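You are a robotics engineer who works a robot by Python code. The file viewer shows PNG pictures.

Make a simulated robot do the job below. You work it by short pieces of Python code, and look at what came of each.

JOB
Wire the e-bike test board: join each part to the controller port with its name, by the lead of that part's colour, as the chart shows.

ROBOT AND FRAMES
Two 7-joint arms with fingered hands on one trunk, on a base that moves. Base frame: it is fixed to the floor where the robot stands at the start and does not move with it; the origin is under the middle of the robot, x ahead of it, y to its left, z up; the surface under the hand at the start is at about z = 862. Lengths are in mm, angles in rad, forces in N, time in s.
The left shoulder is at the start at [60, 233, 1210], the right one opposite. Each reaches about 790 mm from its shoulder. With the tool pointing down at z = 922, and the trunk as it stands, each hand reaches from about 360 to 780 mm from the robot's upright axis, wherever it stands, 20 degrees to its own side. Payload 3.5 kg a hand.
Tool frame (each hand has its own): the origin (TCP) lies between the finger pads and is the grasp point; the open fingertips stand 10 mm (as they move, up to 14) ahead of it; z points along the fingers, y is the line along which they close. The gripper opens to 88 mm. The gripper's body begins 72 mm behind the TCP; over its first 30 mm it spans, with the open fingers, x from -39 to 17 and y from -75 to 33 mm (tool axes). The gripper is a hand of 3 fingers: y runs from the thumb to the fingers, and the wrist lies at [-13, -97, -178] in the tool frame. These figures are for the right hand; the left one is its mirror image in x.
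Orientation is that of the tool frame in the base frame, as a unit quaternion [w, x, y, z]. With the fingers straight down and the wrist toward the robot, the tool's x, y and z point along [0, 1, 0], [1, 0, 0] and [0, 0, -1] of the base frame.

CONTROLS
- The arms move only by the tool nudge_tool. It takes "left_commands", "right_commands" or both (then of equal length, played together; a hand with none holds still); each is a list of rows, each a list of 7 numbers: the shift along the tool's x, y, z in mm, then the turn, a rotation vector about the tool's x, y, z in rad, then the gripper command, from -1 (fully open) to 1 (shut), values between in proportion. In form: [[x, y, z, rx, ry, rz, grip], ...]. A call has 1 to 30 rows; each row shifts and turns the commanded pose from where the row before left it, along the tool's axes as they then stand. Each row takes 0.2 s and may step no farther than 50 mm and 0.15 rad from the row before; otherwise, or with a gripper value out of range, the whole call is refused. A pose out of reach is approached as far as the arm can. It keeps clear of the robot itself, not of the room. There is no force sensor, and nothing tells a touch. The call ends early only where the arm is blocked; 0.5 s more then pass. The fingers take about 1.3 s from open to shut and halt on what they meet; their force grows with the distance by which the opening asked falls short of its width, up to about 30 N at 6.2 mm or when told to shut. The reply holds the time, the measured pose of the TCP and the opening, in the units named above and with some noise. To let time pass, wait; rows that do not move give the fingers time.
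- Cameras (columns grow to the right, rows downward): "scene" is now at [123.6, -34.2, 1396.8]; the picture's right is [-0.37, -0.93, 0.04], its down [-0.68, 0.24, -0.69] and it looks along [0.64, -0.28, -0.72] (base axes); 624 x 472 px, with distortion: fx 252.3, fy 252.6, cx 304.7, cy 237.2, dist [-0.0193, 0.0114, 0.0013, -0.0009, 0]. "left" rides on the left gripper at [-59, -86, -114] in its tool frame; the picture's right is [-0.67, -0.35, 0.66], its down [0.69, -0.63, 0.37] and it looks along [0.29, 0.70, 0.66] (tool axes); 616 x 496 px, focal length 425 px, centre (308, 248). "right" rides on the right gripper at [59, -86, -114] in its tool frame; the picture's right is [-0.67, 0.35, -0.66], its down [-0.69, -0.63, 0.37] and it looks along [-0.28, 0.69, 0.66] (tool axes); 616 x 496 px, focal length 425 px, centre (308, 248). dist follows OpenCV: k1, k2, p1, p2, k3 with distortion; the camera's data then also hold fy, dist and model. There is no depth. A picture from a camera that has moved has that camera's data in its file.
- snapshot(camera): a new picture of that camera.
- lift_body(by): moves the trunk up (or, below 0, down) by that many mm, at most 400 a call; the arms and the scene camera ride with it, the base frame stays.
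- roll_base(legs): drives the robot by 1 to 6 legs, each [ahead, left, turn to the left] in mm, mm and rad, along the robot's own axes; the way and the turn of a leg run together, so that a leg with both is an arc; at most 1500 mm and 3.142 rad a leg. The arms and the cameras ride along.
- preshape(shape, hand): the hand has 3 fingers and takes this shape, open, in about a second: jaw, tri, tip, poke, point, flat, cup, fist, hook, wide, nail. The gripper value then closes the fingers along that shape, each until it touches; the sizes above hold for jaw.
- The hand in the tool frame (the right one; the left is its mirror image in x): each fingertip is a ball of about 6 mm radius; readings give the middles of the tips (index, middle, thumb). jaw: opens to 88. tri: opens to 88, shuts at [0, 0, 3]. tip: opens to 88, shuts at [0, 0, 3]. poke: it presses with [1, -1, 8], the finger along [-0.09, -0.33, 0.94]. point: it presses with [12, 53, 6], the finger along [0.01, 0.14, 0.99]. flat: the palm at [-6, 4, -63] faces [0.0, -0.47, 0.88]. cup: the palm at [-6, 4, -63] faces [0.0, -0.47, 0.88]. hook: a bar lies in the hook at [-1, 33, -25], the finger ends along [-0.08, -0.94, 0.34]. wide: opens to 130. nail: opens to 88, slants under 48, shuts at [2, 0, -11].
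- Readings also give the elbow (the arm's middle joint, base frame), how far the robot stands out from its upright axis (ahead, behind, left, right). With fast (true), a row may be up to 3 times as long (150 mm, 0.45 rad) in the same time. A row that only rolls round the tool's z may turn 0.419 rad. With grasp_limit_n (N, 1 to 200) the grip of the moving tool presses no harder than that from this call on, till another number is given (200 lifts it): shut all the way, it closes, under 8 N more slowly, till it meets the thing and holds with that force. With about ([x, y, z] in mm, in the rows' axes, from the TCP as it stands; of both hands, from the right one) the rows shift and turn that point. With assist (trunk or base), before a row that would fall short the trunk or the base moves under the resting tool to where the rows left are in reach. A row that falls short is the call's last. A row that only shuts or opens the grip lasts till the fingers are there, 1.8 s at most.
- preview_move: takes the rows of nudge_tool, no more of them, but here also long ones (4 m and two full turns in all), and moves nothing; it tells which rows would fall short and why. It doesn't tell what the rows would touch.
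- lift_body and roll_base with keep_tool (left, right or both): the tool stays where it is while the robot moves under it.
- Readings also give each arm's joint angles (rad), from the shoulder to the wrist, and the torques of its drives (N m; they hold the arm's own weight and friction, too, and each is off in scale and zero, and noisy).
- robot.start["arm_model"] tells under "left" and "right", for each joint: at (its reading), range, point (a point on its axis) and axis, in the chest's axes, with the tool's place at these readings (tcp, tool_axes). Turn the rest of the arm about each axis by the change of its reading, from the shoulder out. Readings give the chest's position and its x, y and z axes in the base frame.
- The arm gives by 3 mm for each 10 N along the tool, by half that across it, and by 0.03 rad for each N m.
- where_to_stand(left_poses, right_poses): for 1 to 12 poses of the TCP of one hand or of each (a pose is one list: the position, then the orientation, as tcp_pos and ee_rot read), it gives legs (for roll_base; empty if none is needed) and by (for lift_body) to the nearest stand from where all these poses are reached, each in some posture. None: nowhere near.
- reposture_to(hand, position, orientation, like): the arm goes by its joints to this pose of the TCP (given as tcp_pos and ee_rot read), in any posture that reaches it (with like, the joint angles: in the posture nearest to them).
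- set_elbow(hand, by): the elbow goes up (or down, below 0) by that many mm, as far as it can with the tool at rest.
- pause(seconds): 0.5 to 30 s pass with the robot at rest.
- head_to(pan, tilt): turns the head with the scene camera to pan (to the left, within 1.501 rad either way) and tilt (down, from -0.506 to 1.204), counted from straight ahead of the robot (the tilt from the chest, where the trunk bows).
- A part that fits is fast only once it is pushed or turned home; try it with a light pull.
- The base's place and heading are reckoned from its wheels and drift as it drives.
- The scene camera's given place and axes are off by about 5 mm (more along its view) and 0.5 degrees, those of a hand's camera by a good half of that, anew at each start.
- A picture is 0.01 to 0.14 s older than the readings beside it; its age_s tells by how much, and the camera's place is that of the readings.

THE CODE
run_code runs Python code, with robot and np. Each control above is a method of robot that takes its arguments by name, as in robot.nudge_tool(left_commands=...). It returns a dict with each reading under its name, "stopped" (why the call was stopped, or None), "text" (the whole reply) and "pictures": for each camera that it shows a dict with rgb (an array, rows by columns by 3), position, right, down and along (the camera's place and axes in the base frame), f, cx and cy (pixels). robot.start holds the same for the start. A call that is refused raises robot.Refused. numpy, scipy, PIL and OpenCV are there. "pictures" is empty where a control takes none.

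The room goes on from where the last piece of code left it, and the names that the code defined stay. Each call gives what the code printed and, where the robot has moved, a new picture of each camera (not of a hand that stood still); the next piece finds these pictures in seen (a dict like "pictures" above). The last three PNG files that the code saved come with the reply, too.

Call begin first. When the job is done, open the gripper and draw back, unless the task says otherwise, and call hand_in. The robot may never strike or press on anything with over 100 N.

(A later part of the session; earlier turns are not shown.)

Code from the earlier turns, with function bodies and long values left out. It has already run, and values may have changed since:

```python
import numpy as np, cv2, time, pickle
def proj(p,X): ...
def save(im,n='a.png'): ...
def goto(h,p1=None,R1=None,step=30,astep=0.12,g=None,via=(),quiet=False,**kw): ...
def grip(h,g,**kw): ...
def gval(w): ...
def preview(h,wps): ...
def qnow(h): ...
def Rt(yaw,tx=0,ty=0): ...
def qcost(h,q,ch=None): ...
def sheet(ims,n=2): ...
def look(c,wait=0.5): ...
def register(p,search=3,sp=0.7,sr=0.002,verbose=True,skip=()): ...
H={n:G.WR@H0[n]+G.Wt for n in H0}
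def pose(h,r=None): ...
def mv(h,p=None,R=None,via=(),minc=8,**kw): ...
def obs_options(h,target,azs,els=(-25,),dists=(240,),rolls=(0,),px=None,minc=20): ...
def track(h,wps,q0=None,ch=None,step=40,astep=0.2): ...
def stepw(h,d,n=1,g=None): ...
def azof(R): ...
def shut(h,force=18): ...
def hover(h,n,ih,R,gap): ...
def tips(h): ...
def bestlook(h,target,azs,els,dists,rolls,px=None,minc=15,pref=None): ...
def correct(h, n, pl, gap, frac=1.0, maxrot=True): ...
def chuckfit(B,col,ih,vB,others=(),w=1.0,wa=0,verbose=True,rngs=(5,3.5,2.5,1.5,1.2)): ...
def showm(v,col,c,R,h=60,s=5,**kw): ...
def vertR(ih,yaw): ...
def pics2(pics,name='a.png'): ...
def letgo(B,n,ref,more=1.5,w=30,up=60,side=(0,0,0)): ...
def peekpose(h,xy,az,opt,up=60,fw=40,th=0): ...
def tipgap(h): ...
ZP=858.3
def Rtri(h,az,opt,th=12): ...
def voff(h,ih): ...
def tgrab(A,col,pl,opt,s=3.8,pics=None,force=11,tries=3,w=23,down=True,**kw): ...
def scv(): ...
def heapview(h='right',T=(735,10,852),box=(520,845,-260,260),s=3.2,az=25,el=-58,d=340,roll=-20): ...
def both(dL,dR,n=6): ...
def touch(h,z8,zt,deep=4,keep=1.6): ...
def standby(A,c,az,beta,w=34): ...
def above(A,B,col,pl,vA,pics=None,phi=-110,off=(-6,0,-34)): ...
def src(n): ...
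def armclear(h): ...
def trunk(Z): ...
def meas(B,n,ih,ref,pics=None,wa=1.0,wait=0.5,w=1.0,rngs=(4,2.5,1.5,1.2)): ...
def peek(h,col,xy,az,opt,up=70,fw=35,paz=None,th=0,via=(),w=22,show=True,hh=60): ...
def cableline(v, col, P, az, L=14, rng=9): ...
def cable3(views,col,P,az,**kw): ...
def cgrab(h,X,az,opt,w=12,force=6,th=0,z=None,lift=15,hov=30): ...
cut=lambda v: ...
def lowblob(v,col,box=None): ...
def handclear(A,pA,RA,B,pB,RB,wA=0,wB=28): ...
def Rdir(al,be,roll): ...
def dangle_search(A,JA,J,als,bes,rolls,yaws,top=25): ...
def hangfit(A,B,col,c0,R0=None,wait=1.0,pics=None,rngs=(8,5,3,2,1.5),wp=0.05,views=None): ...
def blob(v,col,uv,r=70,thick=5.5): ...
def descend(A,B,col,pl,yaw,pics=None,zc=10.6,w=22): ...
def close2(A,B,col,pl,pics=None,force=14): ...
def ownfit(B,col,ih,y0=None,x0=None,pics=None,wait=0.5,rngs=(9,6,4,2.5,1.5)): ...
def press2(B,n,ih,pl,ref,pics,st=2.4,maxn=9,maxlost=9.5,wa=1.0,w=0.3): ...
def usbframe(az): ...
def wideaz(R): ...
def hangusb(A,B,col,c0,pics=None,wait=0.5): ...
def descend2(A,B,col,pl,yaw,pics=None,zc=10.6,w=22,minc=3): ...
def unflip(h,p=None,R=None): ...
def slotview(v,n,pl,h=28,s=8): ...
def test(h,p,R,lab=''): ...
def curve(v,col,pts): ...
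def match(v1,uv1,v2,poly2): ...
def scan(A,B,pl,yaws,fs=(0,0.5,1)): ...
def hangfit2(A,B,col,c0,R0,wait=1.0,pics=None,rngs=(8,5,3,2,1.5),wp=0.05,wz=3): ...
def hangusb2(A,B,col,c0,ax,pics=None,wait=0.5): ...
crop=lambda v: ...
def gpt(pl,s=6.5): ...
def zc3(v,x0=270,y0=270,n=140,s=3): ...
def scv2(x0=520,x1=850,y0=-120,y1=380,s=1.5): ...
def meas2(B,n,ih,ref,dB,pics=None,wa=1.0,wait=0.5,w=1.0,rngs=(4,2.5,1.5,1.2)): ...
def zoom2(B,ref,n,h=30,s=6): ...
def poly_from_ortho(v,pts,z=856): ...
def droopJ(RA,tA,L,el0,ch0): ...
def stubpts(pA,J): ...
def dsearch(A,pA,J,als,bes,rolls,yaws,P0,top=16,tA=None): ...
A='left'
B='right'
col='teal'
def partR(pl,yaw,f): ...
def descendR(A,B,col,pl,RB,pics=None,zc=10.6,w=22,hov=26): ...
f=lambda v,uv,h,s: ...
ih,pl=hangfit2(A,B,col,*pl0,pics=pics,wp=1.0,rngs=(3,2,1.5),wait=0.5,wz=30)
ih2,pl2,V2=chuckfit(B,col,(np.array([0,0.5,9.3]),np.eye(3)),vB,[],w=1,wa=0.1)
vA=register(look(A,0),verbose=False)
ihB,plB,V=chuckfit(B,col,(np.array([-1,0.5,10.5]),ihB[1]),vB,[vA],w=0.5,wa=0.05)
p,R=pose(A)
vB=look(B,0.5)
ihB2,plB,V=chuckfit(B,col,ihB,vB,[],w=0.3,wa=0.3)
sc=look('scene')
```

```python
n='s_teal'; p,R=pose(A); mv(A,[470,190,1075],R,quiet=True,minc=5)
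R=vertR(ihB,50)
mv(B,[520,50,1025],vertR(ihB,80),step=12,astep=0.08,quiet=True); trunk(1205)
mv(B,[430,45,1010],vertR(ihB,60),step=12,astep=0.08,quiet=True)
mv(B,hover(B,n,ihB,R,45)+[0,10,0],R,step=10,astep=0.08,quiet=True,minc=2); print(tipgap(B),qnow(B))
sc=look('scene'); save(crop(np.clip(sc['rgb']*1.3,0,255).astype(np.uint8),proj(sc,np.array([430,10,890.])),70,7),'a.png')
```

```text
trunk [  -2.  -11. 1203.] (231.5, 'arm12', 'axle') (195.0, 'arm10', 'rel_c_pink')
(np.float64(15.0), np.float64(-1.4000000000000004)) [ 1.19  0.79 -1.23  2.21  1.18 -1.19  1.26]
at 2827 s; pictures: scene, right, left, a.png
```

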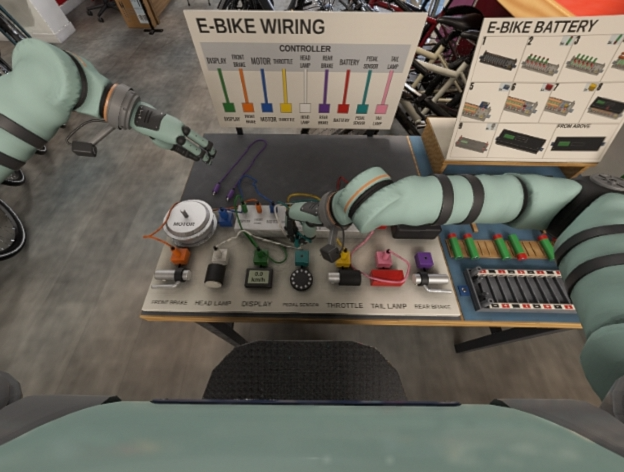

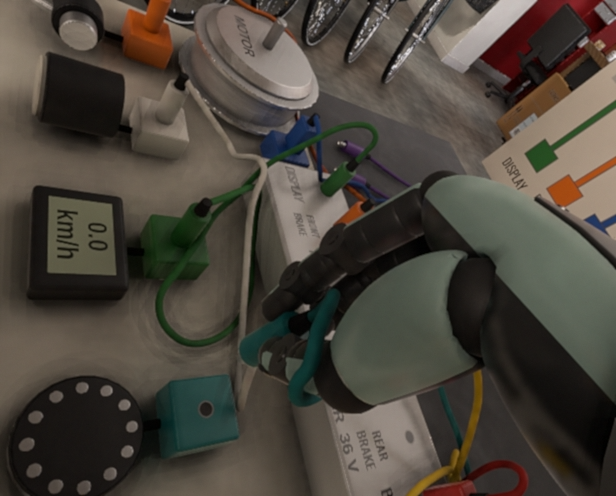

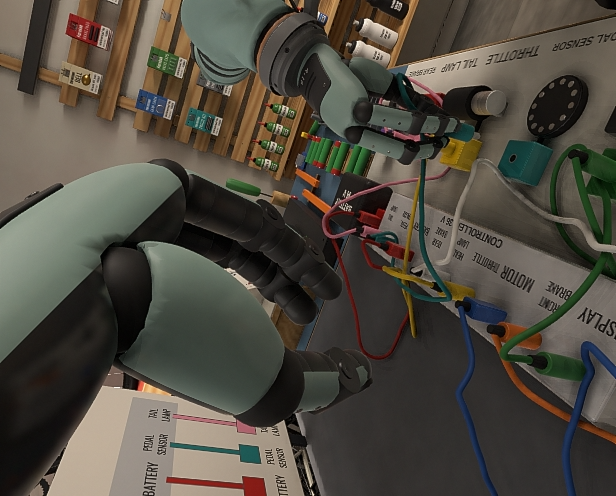

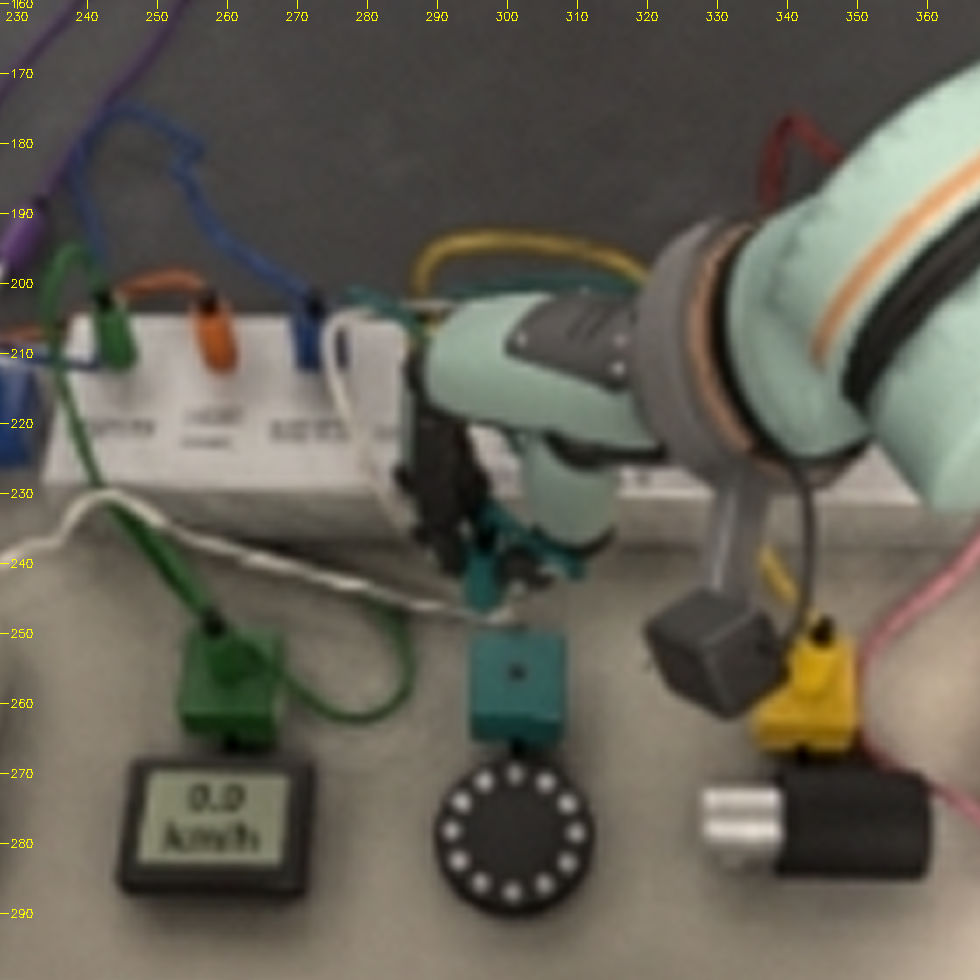

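```python
o=obs_options(A,H[n]+[0,0,8],[-35,-45,-55,-66,-80],[-28,-34],[240],[60],(470,200),15)
for c in sorted(o,key=lambda c:c[0]): print(round(c[0],2),c[1:5],c[7])
```

```text
0.33 (-80, -28, 240, 60) (36.6, 'ipip', 'right_ipip')
0.42 (-80, -34, 240, 60) (27.1, 'ipip', 'right_ipip')
1.21 (-66, -34, 240, 60) (28.9, 'ipip', 'right_ipip')
1.49 (-66, -28, 240, 60) (29.5, 'ttip', 'rel_s_green')
1.49 (-55, -28, 240, 60) (25.7, 'ttip', 'rel_s_green')
1.53 (-55, -34, 240, 60) (32.3, 'ipip', 'right_ipip')
at 2827 s; pictures: none, as the robot has not moved
```

```python
ref=bestlook(A,H[n]+[0,0,8],[-76],[-29],[240],[60])
R=vertR(ihB,50); mv(B,hover(B,n,ihB,R,18),R,step=8,quiet=True,minc=2)
pics=[]; ihB,pl,e=meas(B,n,ihB,ref,pics,wa=0.2,w=0.3,rngs=(7,4,2.5,1.5,1.2)); pics2(pics); print(tipgap(B))
```

```text
view (-76, -29, 240, 60) [ 0.54  1.05 -0.66  2.11  1.83 -0.75 -0.7 ]
left reg 2 rms 0.06 d [-0.69  0.14  1.03] [ 1.14 -1.5   0.88]
tip-hole [-3.7  0.5 19. ] gap 27.4 lean [-5.7  1.6]  ih [-0.8 -1.4 11. ] z 936.3 w 3.8
(np.float64(15.0), np.float64(-1.4000000000000004))
at 2831 s; pictures: scene, right, left, a.png
```

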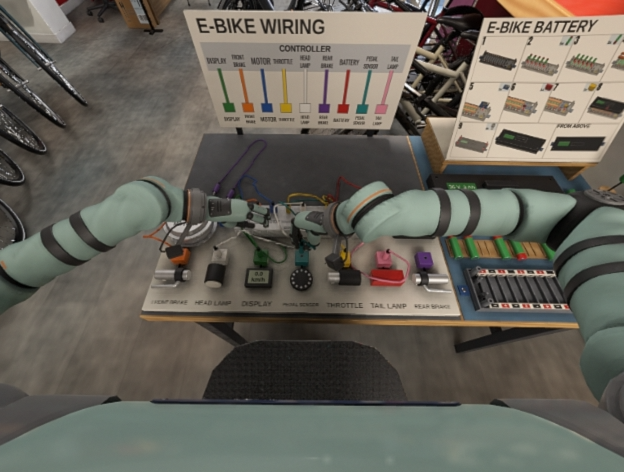

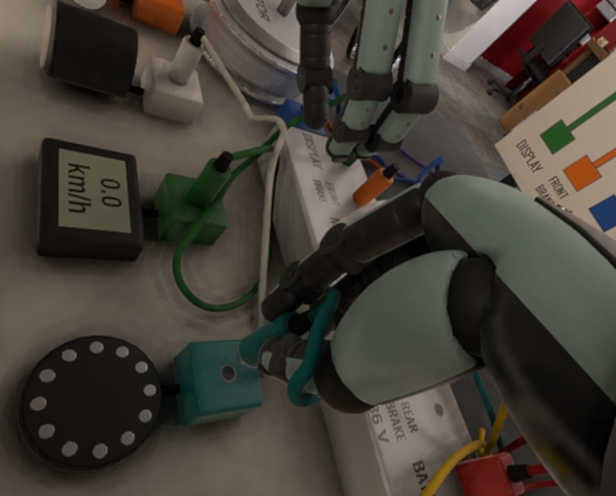

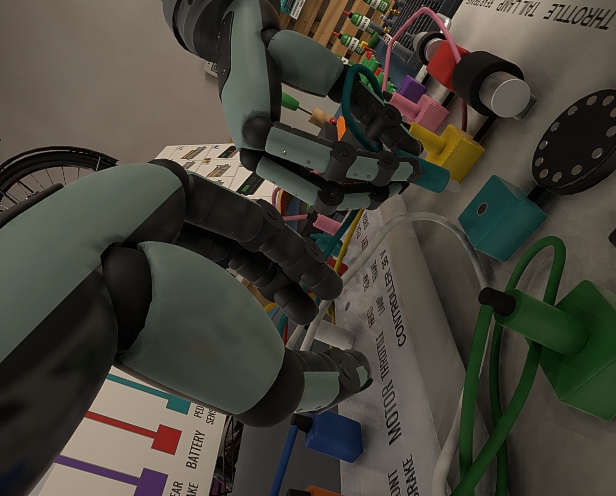

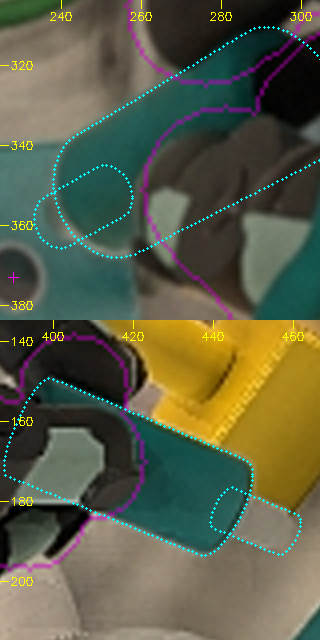

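```python
pics=[]
correct(B,n,pl,10,frac=0.8); ihB,pl,e=meas(B,n,ihB,ref,pics,wa=0.6,w=0.3)
correct(B,n,pl,6,frac=0.6); ihB,pl,e=meas(B,n,ihB,ref,pics,wa=1,w=0.3)
stepw(B,[-e[0],-e[1],2-e[2]],2); ihB,pl,e=meas(B,n,ihB,ref,pics,wa=1.5,w=0.3)
z=zoom2(B,ref,n,h=27,s=6); save(sheet(pics[0::2]+[z[0]]+pics[1::2]+[z[1]],4),'a.png')
```

```text
tip-hole [ 0.3 -0.6  8.9] gap 17.3 lean [-2.9 -1.6]  ih [-1.3 -0.3 12. ] z 927.7 w 3.7
tip-hole [-0.5 -0.1  6.3] gap 14.8 lean [-1.5 -0.3]  ih [-0.7 -1.3 11. ] z 924.7 w 3.7
tip-hole [-0.1  0.7  2.7] gap 11.2 lean [-1.1 -0.3]  ih [-1.2 -0.2 11.8] z 919.7 w 3.7
at 2835 s; pictures: scene, right, a.png
```

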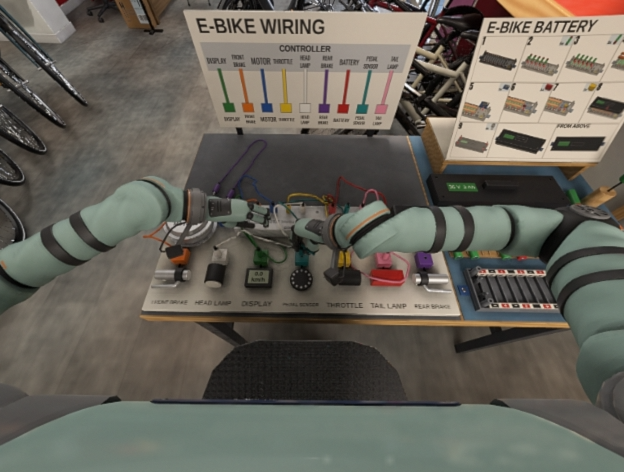

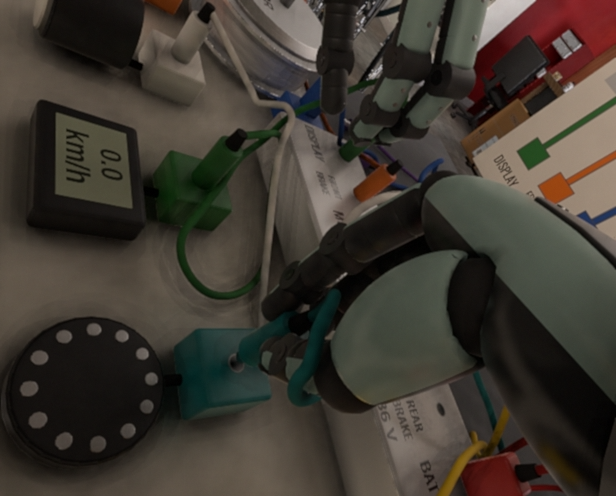

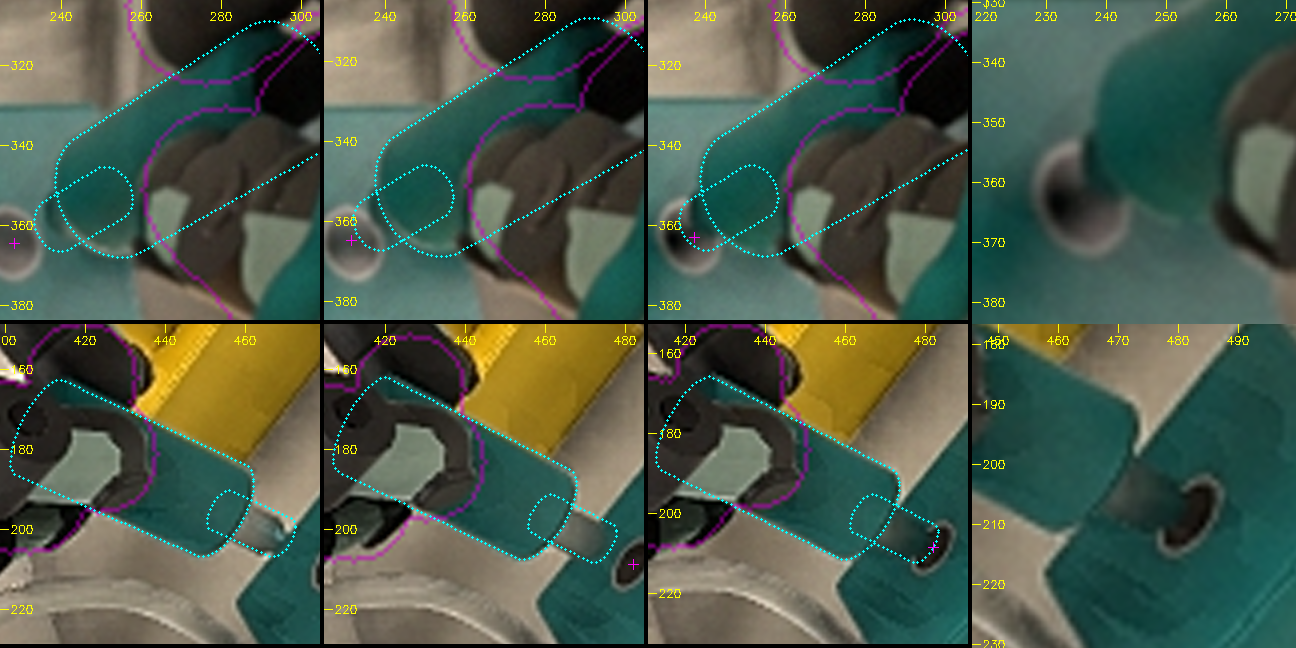

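```python
stepw(B,[0.1,-0.5,-0.5],1); pics=[]; ihB,pl,e=meas(B,n,ihB,ref,pics,wa=1.5,w=0.3)
ihB,pl=press2(B,n,ihB,pl,ref,pics,wa=1.5,w=0.3,maxn=8,maxlost=8.5); pics2(pics)
```

```text
tip-hole [ 0.3 -0.3  1.1] gap 9.6 lean [-0.7 -0.6]  ih [-0.7 -1.2 11. ] z 919.5 w 3.7
tip-hole [-0.1 -0.3  0. ] gap 8.5 lean [-0.5 -0.4]  ih [-0.8 -1.1 10.7] z 916.5 w 3.7
      over -0.6 lost 1.4 gap 15.0
tip-hole [-0. -0. -2.] gap 6.5 lean [-0.3 -0.1]  ih [-1.  -0.8 11. ] z 916.4 w 3.7
      over 1.7 lost 1.8 gap 15.0
tip-hole [-0.1 -0.4 -2.9] gap 5.6 lean [-0.6  0.2]  ih [-0.9 -1.1 10.6] z 914.0 w 3.8
      over 1.7 lost 3.3 gap 15.0
tip-hole [-0.1  0.2 -3.7] gap 4.8 lean [-0.7  0.2]  ih [-0.8 -1.1  9.9] z 912.6 w 3.8
      over 2.7 lost 4.9 gap 15.0
tip-hole [-0.4  1.9 -3.9] gap 4.6 lean [-0.9  0.9]  ih [-0.   0.   9.7] z 912.6 w 4.0
      over 5.1 lost 7.0 gap 15.0
tip-hole [-0.4  2.4 -7.7] gap 0.8 lean [0.1 1.3]  ih [0.3 0.4 9.9] z 908.0 w 4.0
      over 2.9 lost 5.7 gap 15.0
tip-hole [-0.7  2.5 -8.4] gap 0.1 lean [0.4 1.7]  ih [ 1.3 -0.8  9.2] z 908.1 w 4.0
      over 5.4 lost 7.3 gap 15.0
at 2845 s; pictures: scene, right, a.png
```

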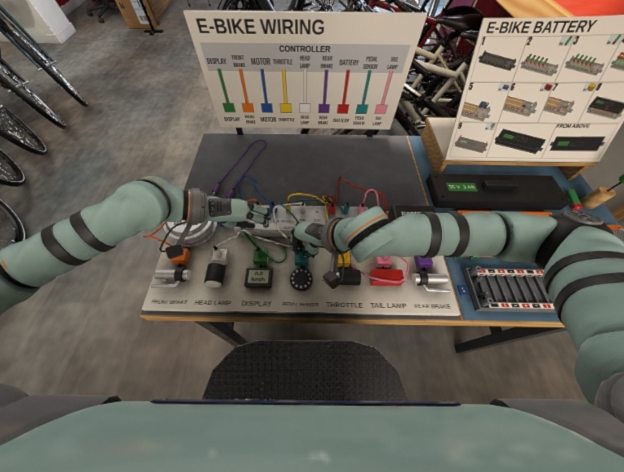

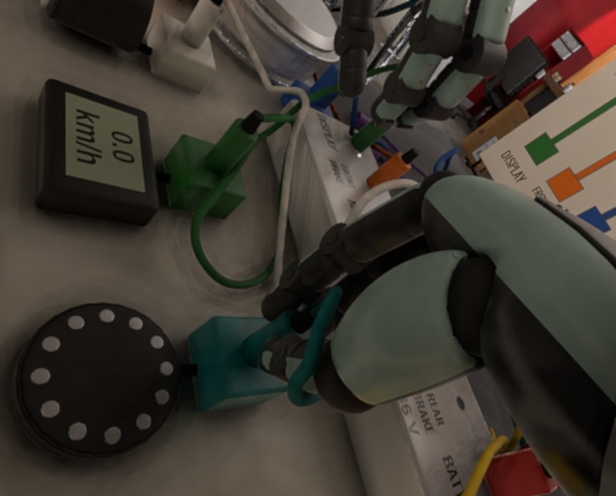

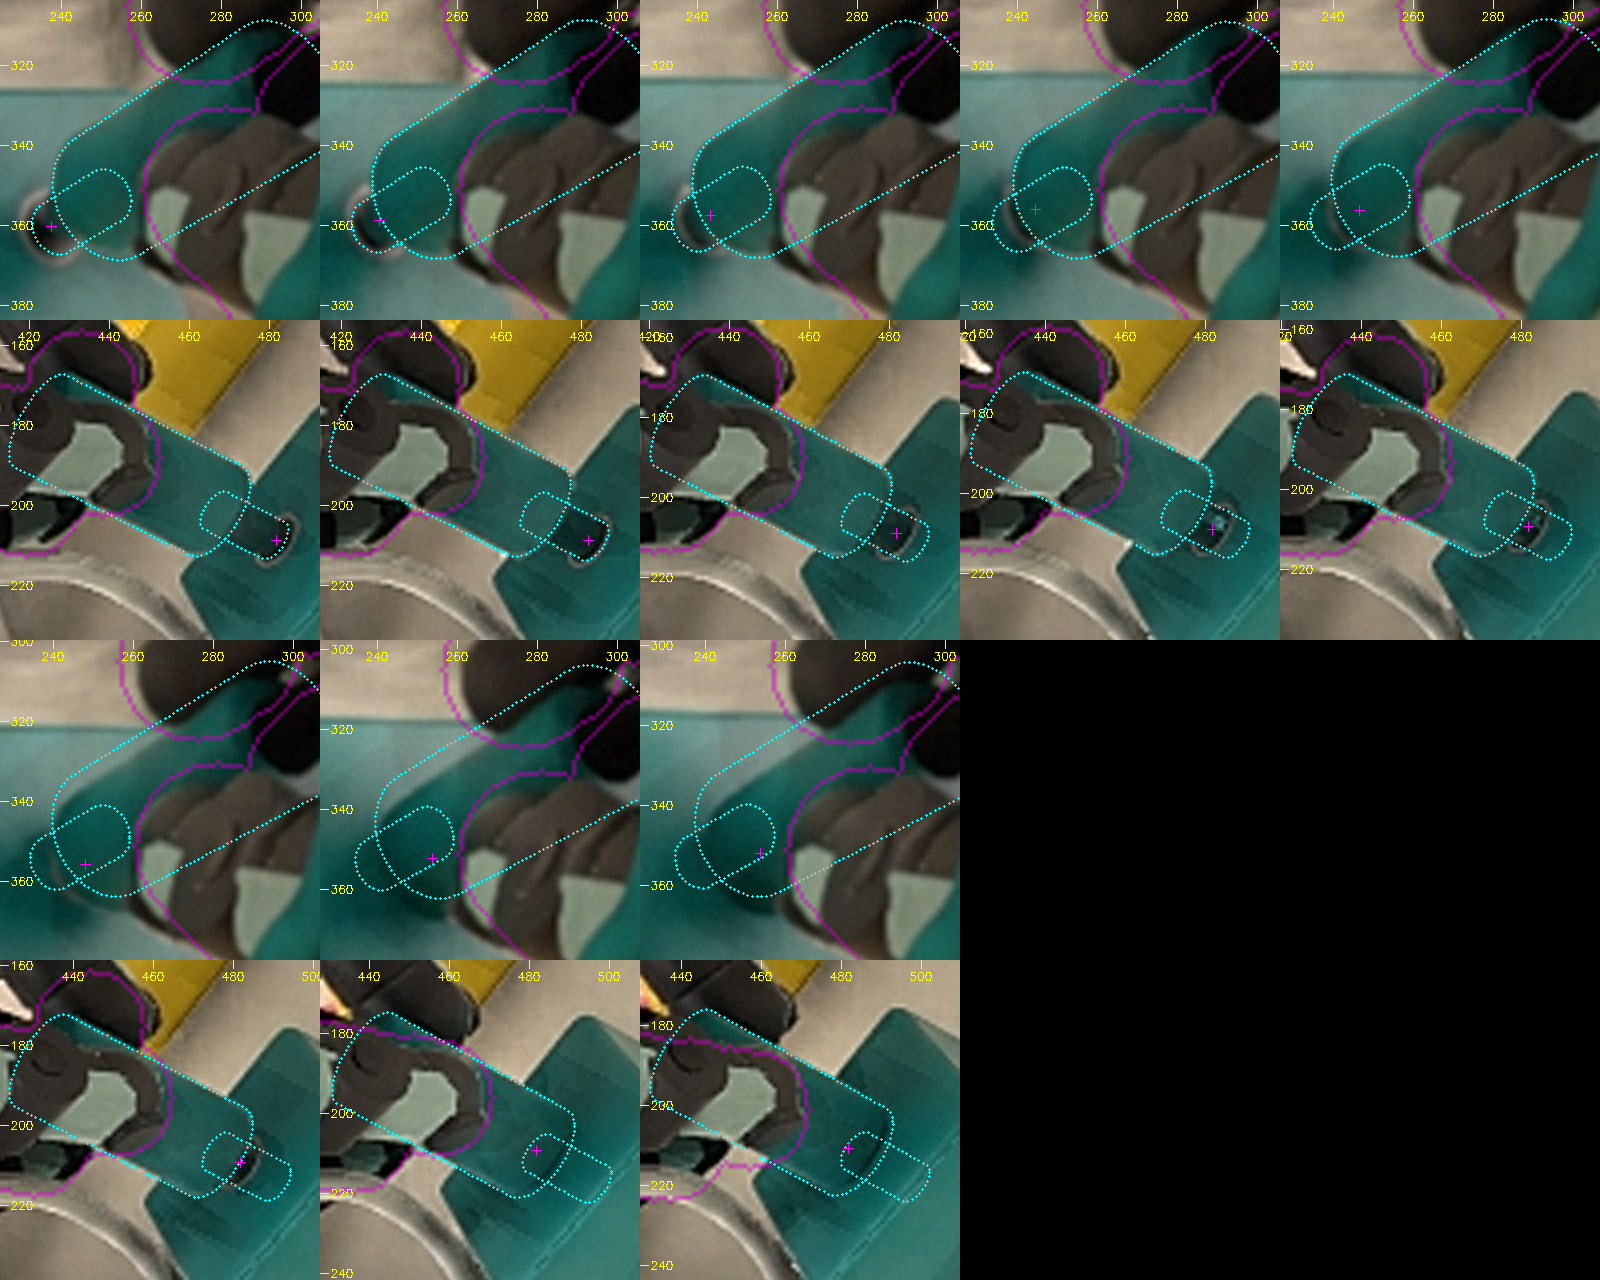

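```python
ims=letgo(B,n,ref,more=0.3,w=22,side=(0,0,0),up=28); save(sheet(list(ims),2),'a.png'); v=look(A,0); save(np.clip(v['rgb']*1.3,0,255).astype(np.uint8),'b.png')
```

```text
teal c [362.65   0.06 897.5 ] axis [0.002, -0.002, -1.0] az -45.2 n [(14, 124), (42, 106)] mad 0.57 
s_teal seat gap -0.56
at 2850 s; pictures: scene, right, a.png, b.png
```

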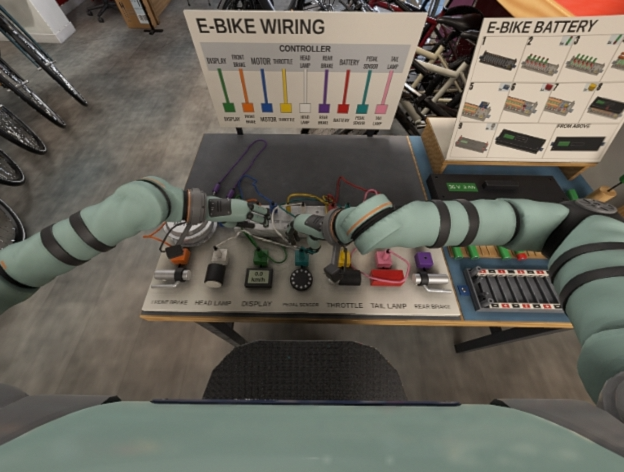

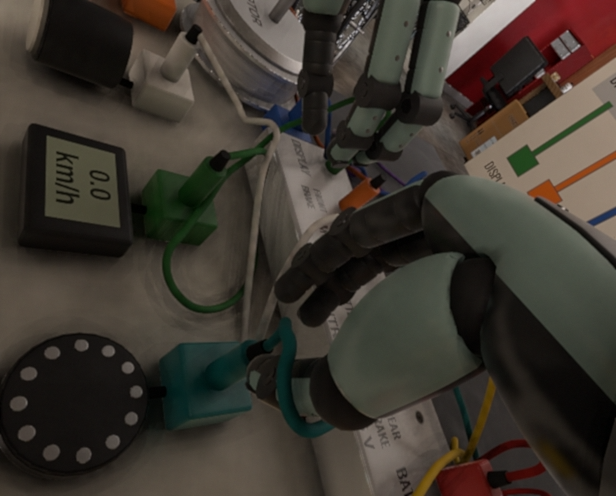

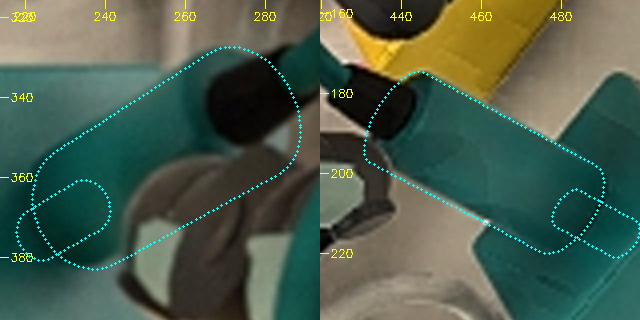

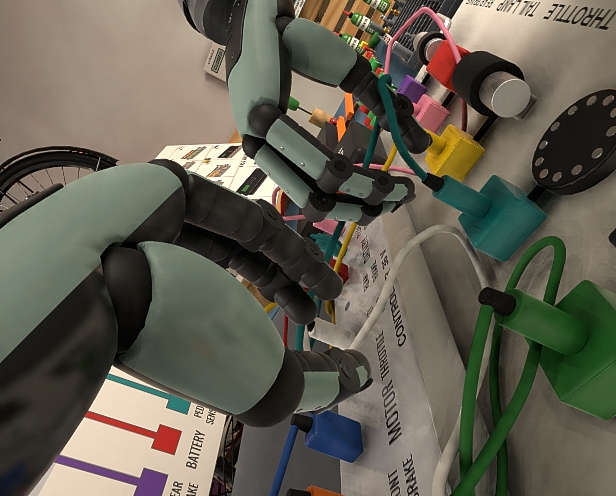

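```python
p,R=pose(B); goto(B,p+[0,0,22]+R@np.array([-6,4,0.]),R,step=5,quiet=True); a1=look(A,0.5)
p,R=pose(B); goto(B,p+[0,0,15],R,step=5,quiet=True); a2=look(A,0.5)
save(sheet([np.clip(v['rgb'][:330,200:]*1.4,0,255).astype(np.uint8) for v in(a1,a2)]),'a.png')
```

```text
at 2853 s; pictures: scene, right, a.png
```

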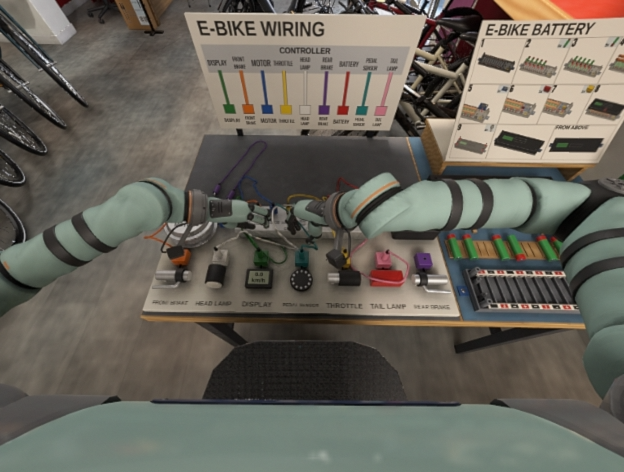

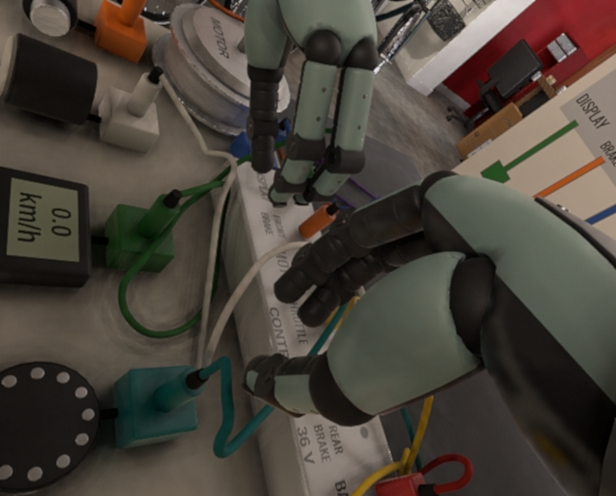

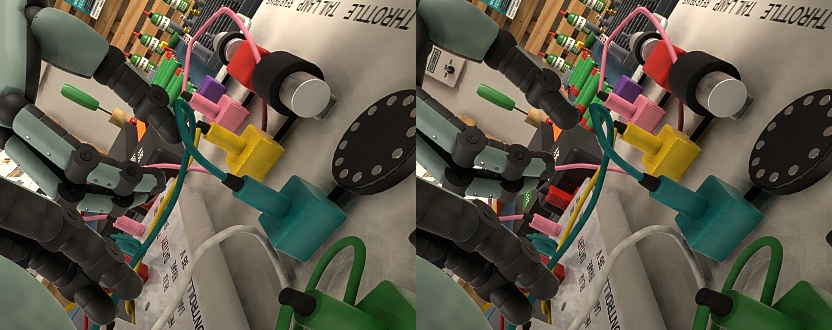

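```python
mv(B,[430,-90,1040],Rt(45),via=[(pose(B)[0]+[0,0,40],None)],quiet=True,minc=5)
p,R=pose(A); mv(A,p+[0,20,70],R,quiet=True,minc=5)
p,R=peekpose('left',(600,225),170,1,up=120,fw=35,th=0); print(p,R.round(2)); 
mv(A,[520,200,1050],Rt(-60),quiet=True); trunk(1165)
sc=look('scene'); save(crop(np.clip(sc['rgb']*1.3,0,255).astype(np.uint8),proj(sc,np.array([450,-30,890.])),70,7),'a.png')
```

```text
[634.47 218.92 977.  ] [[ 0.98 -0.17  0.  ]
 [-0.17 -0.98  0.  ]
 [-0.   -0.   -1.  ]]
trunk [   7.  -11. 1165.] (242.1, 'arm11', 'axle') (245.9, 'arm12', 'rel_s_pink')
at 2861 s; pictures: scene, right, left, a.png
```

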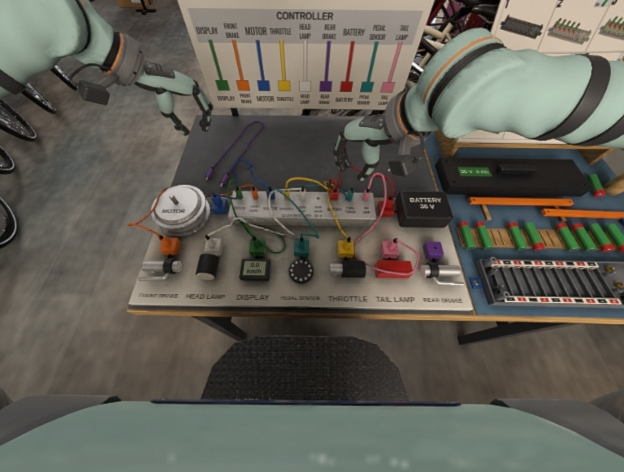

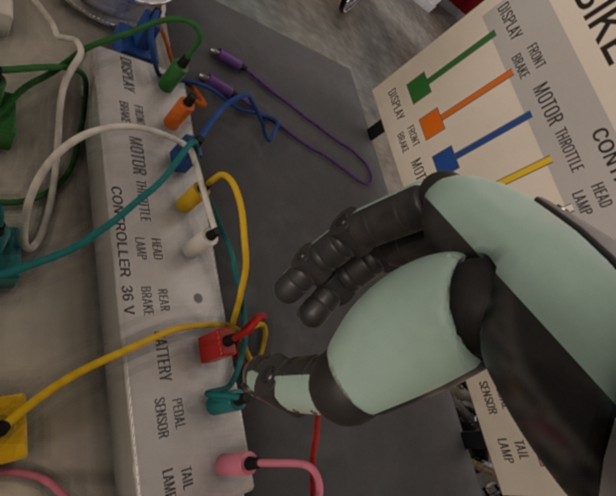

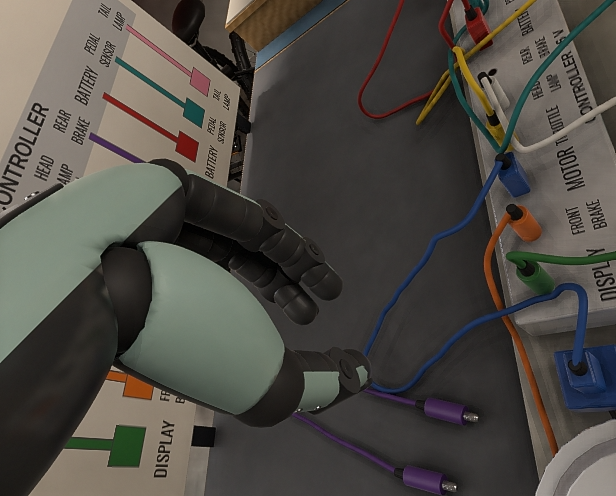

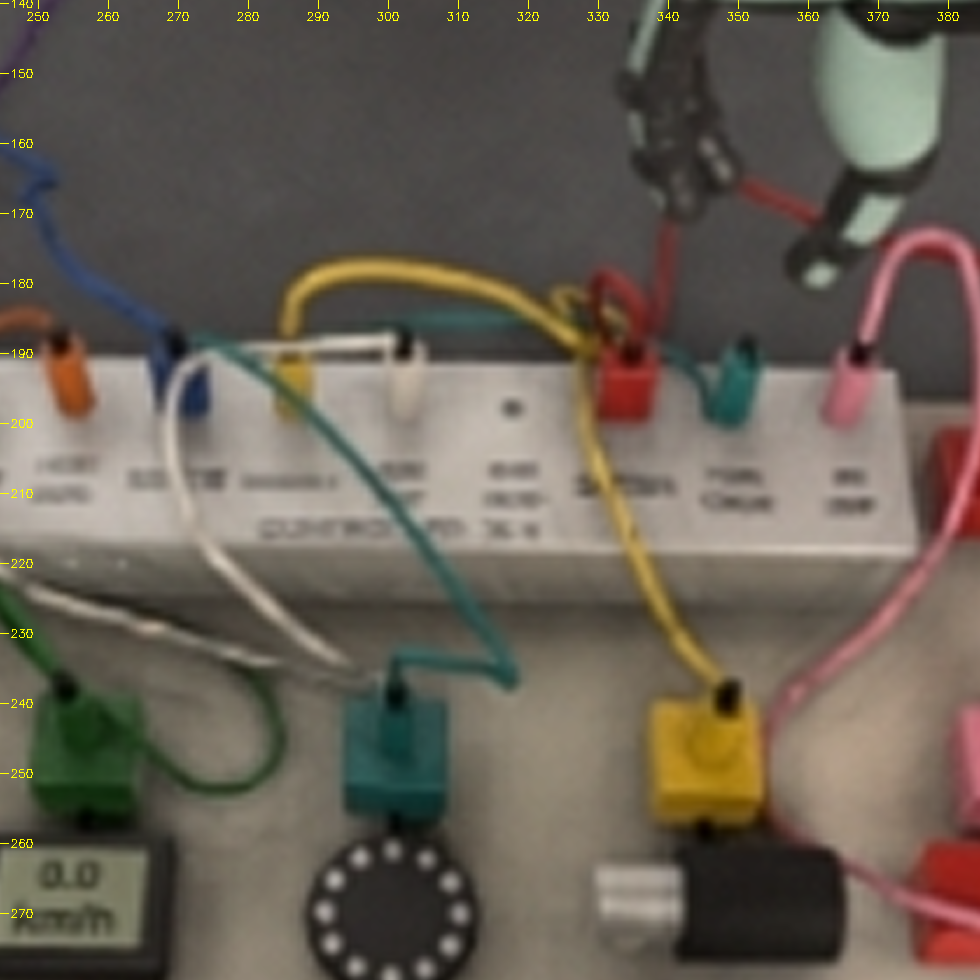

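```python
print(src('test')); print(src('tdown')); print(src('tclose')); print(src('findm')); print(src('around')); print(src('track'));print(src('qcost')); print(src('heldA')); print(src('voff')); print(ZP)
for h,xy in(('right',(572,205)),('left',(592,248)),('left',(572,205))):
    R=Rtri(h,165,1,0); p=np.array([*xy,861.]); t=track(h,[(p+[0,0,80],R),(p,R)]); print(h,xy,None if not t else (t[-1].round(2),round(qcost(h,t[-1]),2)), preview(h,[(p+[0,0,100],R),(p,R)])['text'][:200])
```

```text
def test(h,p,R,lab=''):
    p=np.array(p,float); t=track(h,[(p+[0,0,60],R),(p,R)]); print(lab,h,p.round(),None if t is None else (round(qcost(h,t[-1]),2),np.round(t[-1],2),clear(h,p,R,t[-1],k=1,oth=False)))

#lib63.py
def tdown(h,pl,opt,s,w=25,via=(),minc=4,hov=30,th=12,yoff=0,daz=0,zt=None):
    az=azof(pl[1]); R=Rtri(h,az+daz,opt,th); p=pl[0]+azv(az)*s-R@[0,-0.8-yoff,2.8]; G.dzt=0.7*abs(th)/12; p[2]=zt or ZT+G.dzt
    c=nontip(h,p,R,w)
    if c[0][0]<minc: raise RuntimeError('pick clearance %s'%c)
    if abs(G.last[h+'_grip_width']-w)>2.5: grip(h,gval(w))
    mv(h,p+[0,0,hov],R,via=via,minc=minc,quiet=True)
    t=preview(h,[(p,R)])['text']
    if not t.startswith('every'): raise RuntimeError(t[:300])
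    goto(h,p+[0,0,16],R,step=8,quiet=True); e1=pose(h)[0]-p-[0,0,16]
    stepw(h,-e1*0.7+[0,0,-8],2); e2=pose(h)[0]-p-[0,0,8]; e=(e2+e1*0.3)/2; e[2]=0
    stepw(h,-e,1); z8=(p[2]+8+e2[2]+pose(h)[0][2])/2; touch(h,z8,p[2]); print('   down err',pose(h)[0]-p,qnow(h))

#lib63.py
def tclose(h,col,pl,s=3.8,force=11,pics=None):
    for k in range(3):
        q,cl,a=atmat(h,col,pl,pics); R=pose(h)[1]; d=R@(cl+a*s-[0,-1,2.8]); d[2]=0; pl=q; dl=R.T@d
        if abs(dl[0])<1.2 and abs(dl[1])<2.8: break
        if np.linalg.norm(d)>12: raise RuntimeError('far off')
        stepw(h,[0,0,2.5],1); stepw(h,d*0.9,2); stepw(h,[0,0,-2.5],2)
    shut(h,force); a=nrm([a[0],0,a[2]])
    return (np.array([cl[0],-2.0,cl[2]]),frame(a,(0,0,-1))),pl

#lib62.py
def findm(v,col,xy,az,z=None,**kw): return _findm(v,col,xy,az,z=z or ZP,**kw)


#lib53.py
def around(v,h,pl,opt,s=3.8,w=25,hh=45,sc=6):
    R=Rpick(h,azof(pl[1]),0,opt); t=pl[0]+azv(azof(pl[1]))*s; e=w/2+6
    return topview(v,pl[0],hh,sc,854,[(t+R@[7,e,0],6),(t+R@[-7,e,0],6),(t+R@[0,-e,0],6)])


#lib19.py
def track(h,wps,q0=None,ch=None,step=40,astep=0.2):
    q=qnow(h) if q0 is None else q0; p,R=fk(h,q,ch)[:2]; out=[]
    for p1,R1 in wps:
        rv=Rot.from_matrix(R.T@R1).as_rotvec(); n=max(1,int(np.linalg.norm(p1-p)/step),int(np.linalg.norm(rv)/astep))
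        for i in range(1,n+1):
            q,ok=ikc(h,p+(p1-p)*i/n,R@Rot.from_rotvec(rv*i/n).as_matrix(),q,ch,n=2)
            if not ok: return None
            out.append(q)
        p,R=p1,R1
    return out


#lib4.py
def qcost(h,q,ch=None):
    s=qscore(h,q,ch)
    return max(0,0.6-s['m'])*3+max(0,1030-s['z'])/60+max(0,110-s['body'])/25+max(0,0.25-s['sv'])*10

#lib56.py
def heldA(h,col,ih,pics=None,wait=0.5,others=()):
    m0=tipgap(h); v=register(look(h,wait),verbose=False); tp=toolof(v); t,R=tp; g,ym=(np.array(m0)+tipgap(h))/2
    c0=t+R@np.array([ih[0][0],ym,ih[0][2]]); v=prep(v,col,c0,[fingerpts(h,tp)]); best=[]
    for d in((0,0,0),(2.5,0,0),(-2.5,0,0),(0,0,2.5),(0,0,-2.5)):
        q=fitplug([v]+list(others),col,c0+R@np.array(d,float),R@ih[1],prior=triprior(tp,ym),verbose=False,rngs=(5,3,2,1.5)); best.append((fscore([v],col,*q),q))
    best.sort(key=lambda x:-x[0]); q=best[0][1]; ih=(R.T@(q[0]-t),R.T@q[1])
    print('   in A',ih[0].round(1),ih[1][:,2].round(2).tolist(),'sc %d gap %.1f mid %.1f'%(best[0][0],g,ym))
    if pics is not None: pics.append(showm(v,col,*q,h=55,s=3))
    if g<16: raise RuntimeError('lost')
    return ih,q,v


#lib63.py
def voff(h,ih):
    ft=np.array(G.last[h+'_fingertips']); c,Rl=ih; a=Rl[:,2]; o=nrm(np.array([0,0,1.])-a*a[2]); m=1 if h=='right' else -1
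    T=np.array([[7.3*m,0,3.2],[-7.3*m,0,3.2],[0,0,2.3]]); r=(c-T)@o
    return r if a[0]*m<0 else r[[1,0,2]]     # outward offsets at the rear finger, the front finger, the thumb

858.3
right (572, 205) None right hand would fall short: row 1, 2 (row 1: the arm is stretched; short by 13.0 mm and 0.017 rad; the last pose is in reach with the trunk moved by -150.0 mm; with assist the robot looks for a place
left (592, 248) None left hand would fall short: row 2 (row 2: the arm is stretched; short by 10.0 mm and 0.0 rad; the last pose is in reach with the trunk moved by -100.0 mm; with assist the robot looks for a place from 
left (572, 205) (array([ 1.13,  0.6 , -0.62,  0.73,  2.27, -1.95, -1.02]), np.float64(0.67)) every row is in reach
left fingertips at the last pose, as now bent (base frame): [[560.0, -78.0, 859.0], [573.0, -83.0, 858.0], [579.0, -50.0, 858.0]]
at 2861 s; pictures: scene
```

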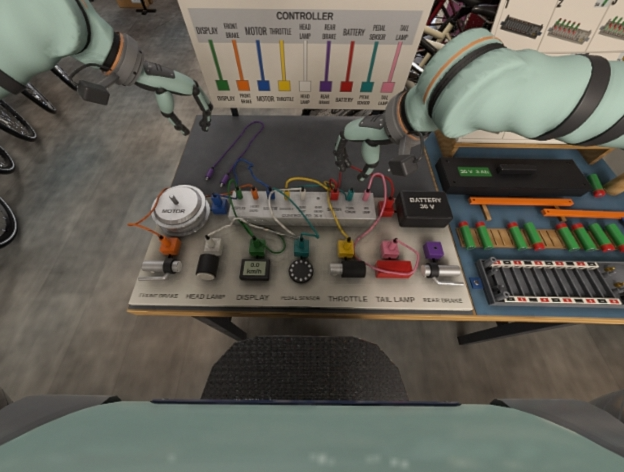

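```python
col='purple'; mv('right',[540,-120,1020],Rt(70),quiet=True); trunk(1138)
A='left'; pl=peek(A,col,(572,205),164,1,up=75,fw=30,th=-8,w=23); print(pl[0],azof(pl[1]),qnow(A))
```

```text
trunk [  16.  -10. 1142.] (233.5, 'arm1', 'parts') (161.3, 'arm12', 'stand')
purple at [565.58 208.55 858.2 ] az 164.8 sc [113, 113, 113, 113]
[565.58 208.55 858.2 ] 164.83274886895623 [ 1.3   0.79 -0.79  0.96  2.43 -1.84 -0.95]
at 2865 s; pictures: scene, right, left, b.png
```

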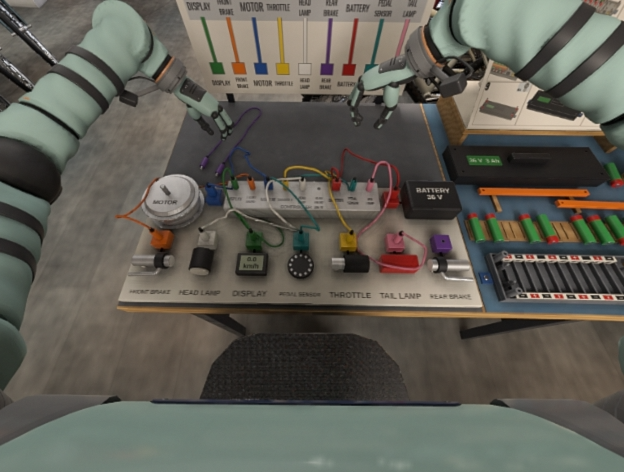

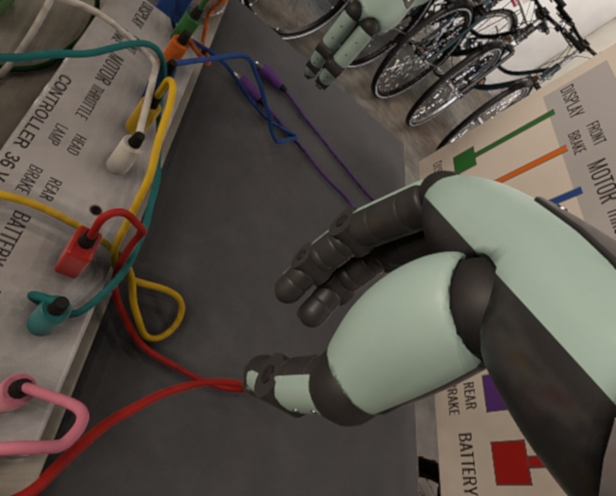

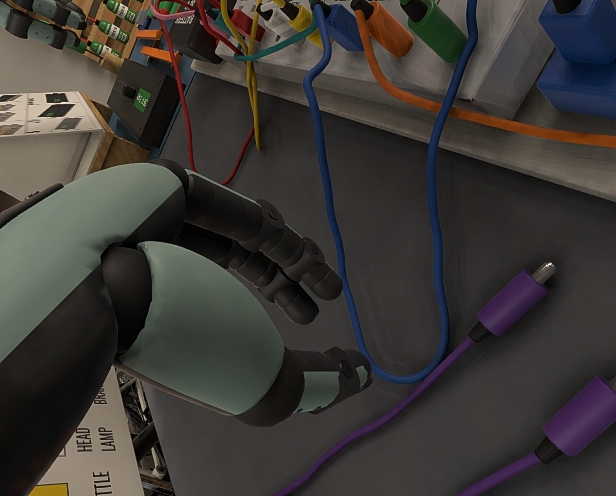

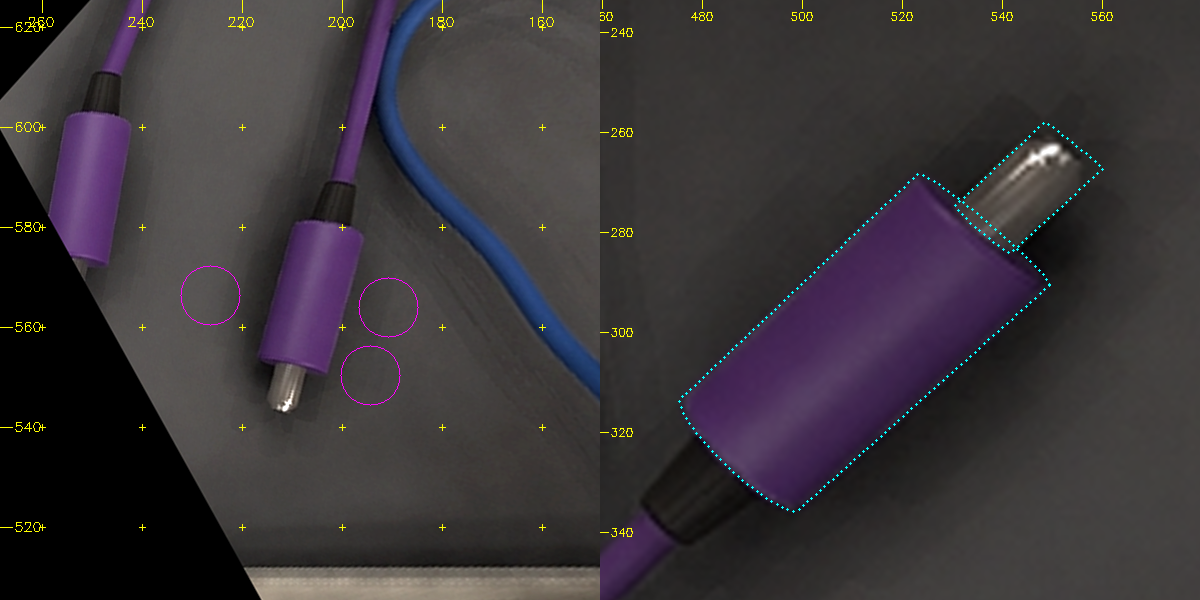

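```python
pics=[]; ihA,q,v=tgrab(A,col,pl,1,s=0.5,pics=pics,force=10,tries=1,w=23,th=0); save(sheet(pics),'a.png')
```

```text
touch at 861.3 over 4.7 now 861.6
   down err [-0.33 -0.05  1.  ] [ 1.16  0.77 -0.81  0.97  2.44 -1.84 -0.95]
   at mat: c [ 1.99 -2.64  2.6 ] skew -0.3 s 2.0 sc 81
   at mat: c [-1.42 -1.55  2.78] skew -0.3 s -1.4 sc 89
   at mat: c [ 0.09 -0.36  2.78] skew -0.4 s 0.1 sc 91
width 5.0 [[-8.0, 8.1, 2.7], [7.0, 7.3, 3.7], [0.3, -13.0, 3.2]]
   in A [ 0.7 -2.4  4.6] [-1.0, 0.0, -0.09] sc 40 gap 20.7 mid -2.7
   closed at z 861.5 offs [2.  0.6 2.2] w 5.2 i [-8.   8.1  2.7] m [7.  7.3 3.7] t [  0.3 -13.    3.2]
at 2881 s; pictures: scene, left, a.png
```

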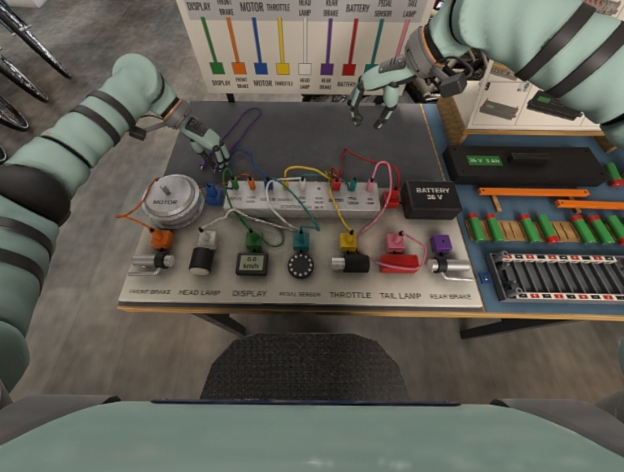

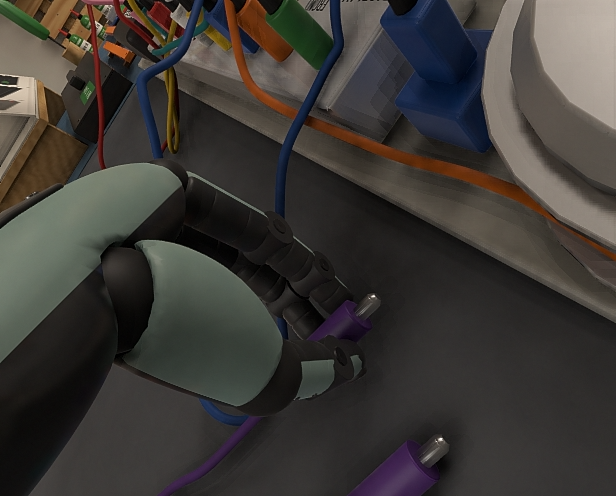

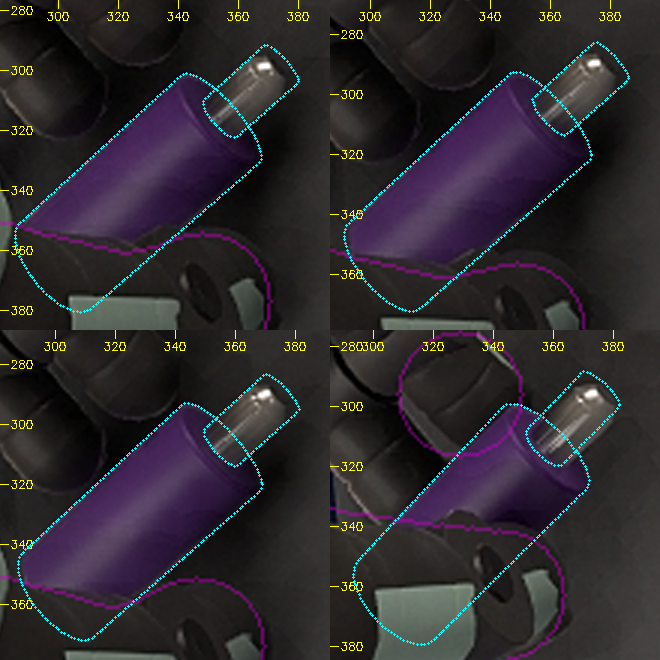

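```python
p,R=pose(A); goto(A,p+[8,0,50],R,step=10,quiet=True); print(tips(A))
mv(A,[545,150,965],Rtri(A,165,1,-10),step=12,astep=0.06,quiet=True); print(tips(A),qnow(A))
trunk(1165)
mv(A,[520,90,985],Rtri(A,165,1,-20),step=12,astep=0.06,quiet=True); print(tips(A),qnow(A))
B='right'
for th in(0,10,20):
  test(B,[600,68,985],Rtri(B,165,1,th)); print(handclear(A,*pose(A),B,np.array([600,68,985.]),Rtri(B,165,1,th),wA=10,wB=16))
```

```text
w 5.1 i [-8.   8.1  2.7] m [7.  7.3 3.7] t [  0.3 -13.    3.2]
w 5.1 i [-8.   8.1  2.7] m [7.1 8.1 4. ] t [  0.3 -13.    3.2] [ 1.19  0.92 -0.74  1.43  2.4  -1.65 -0.76]
trunk [   9.  -11. 1164.] (137.9, 'arm10', 'axle') (161.9, 'arm12', 'stand')
w 5.4 i [-8.   8.1  2.7] m [7.1 7.1 4.1] t [  0.3 -13.    3.2] [ 1.08  0.87 -0.71  1.65  2.15 -1.4  -0.77]
 right [600.  68. 985.] (np.float64(0.47), array([ 1.53,  0.29, -0.96,  0.84,  1.95, -1.3 , -0.21]), [(116.8, 'itip', 'rel_c_blue')])
(np.float64(57.104808215667106), 'sens', 'imcp')
 right [600.  68. 985.] (np.float64(1.49), array([ 1.55,  0.2 , -0.83,  0.56,  2.1 , -1.45, -0.3 ]), [(117.1, 'ttip', 'rel_c_blue')])
(np.float64(61.59578318419284), 'mtip', 'itip')
 right [600.  68. 985.] None
(np.float64(61.77447230294413), 'mtip', 'itip')
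at 2888 s; pictures: scene, left
```

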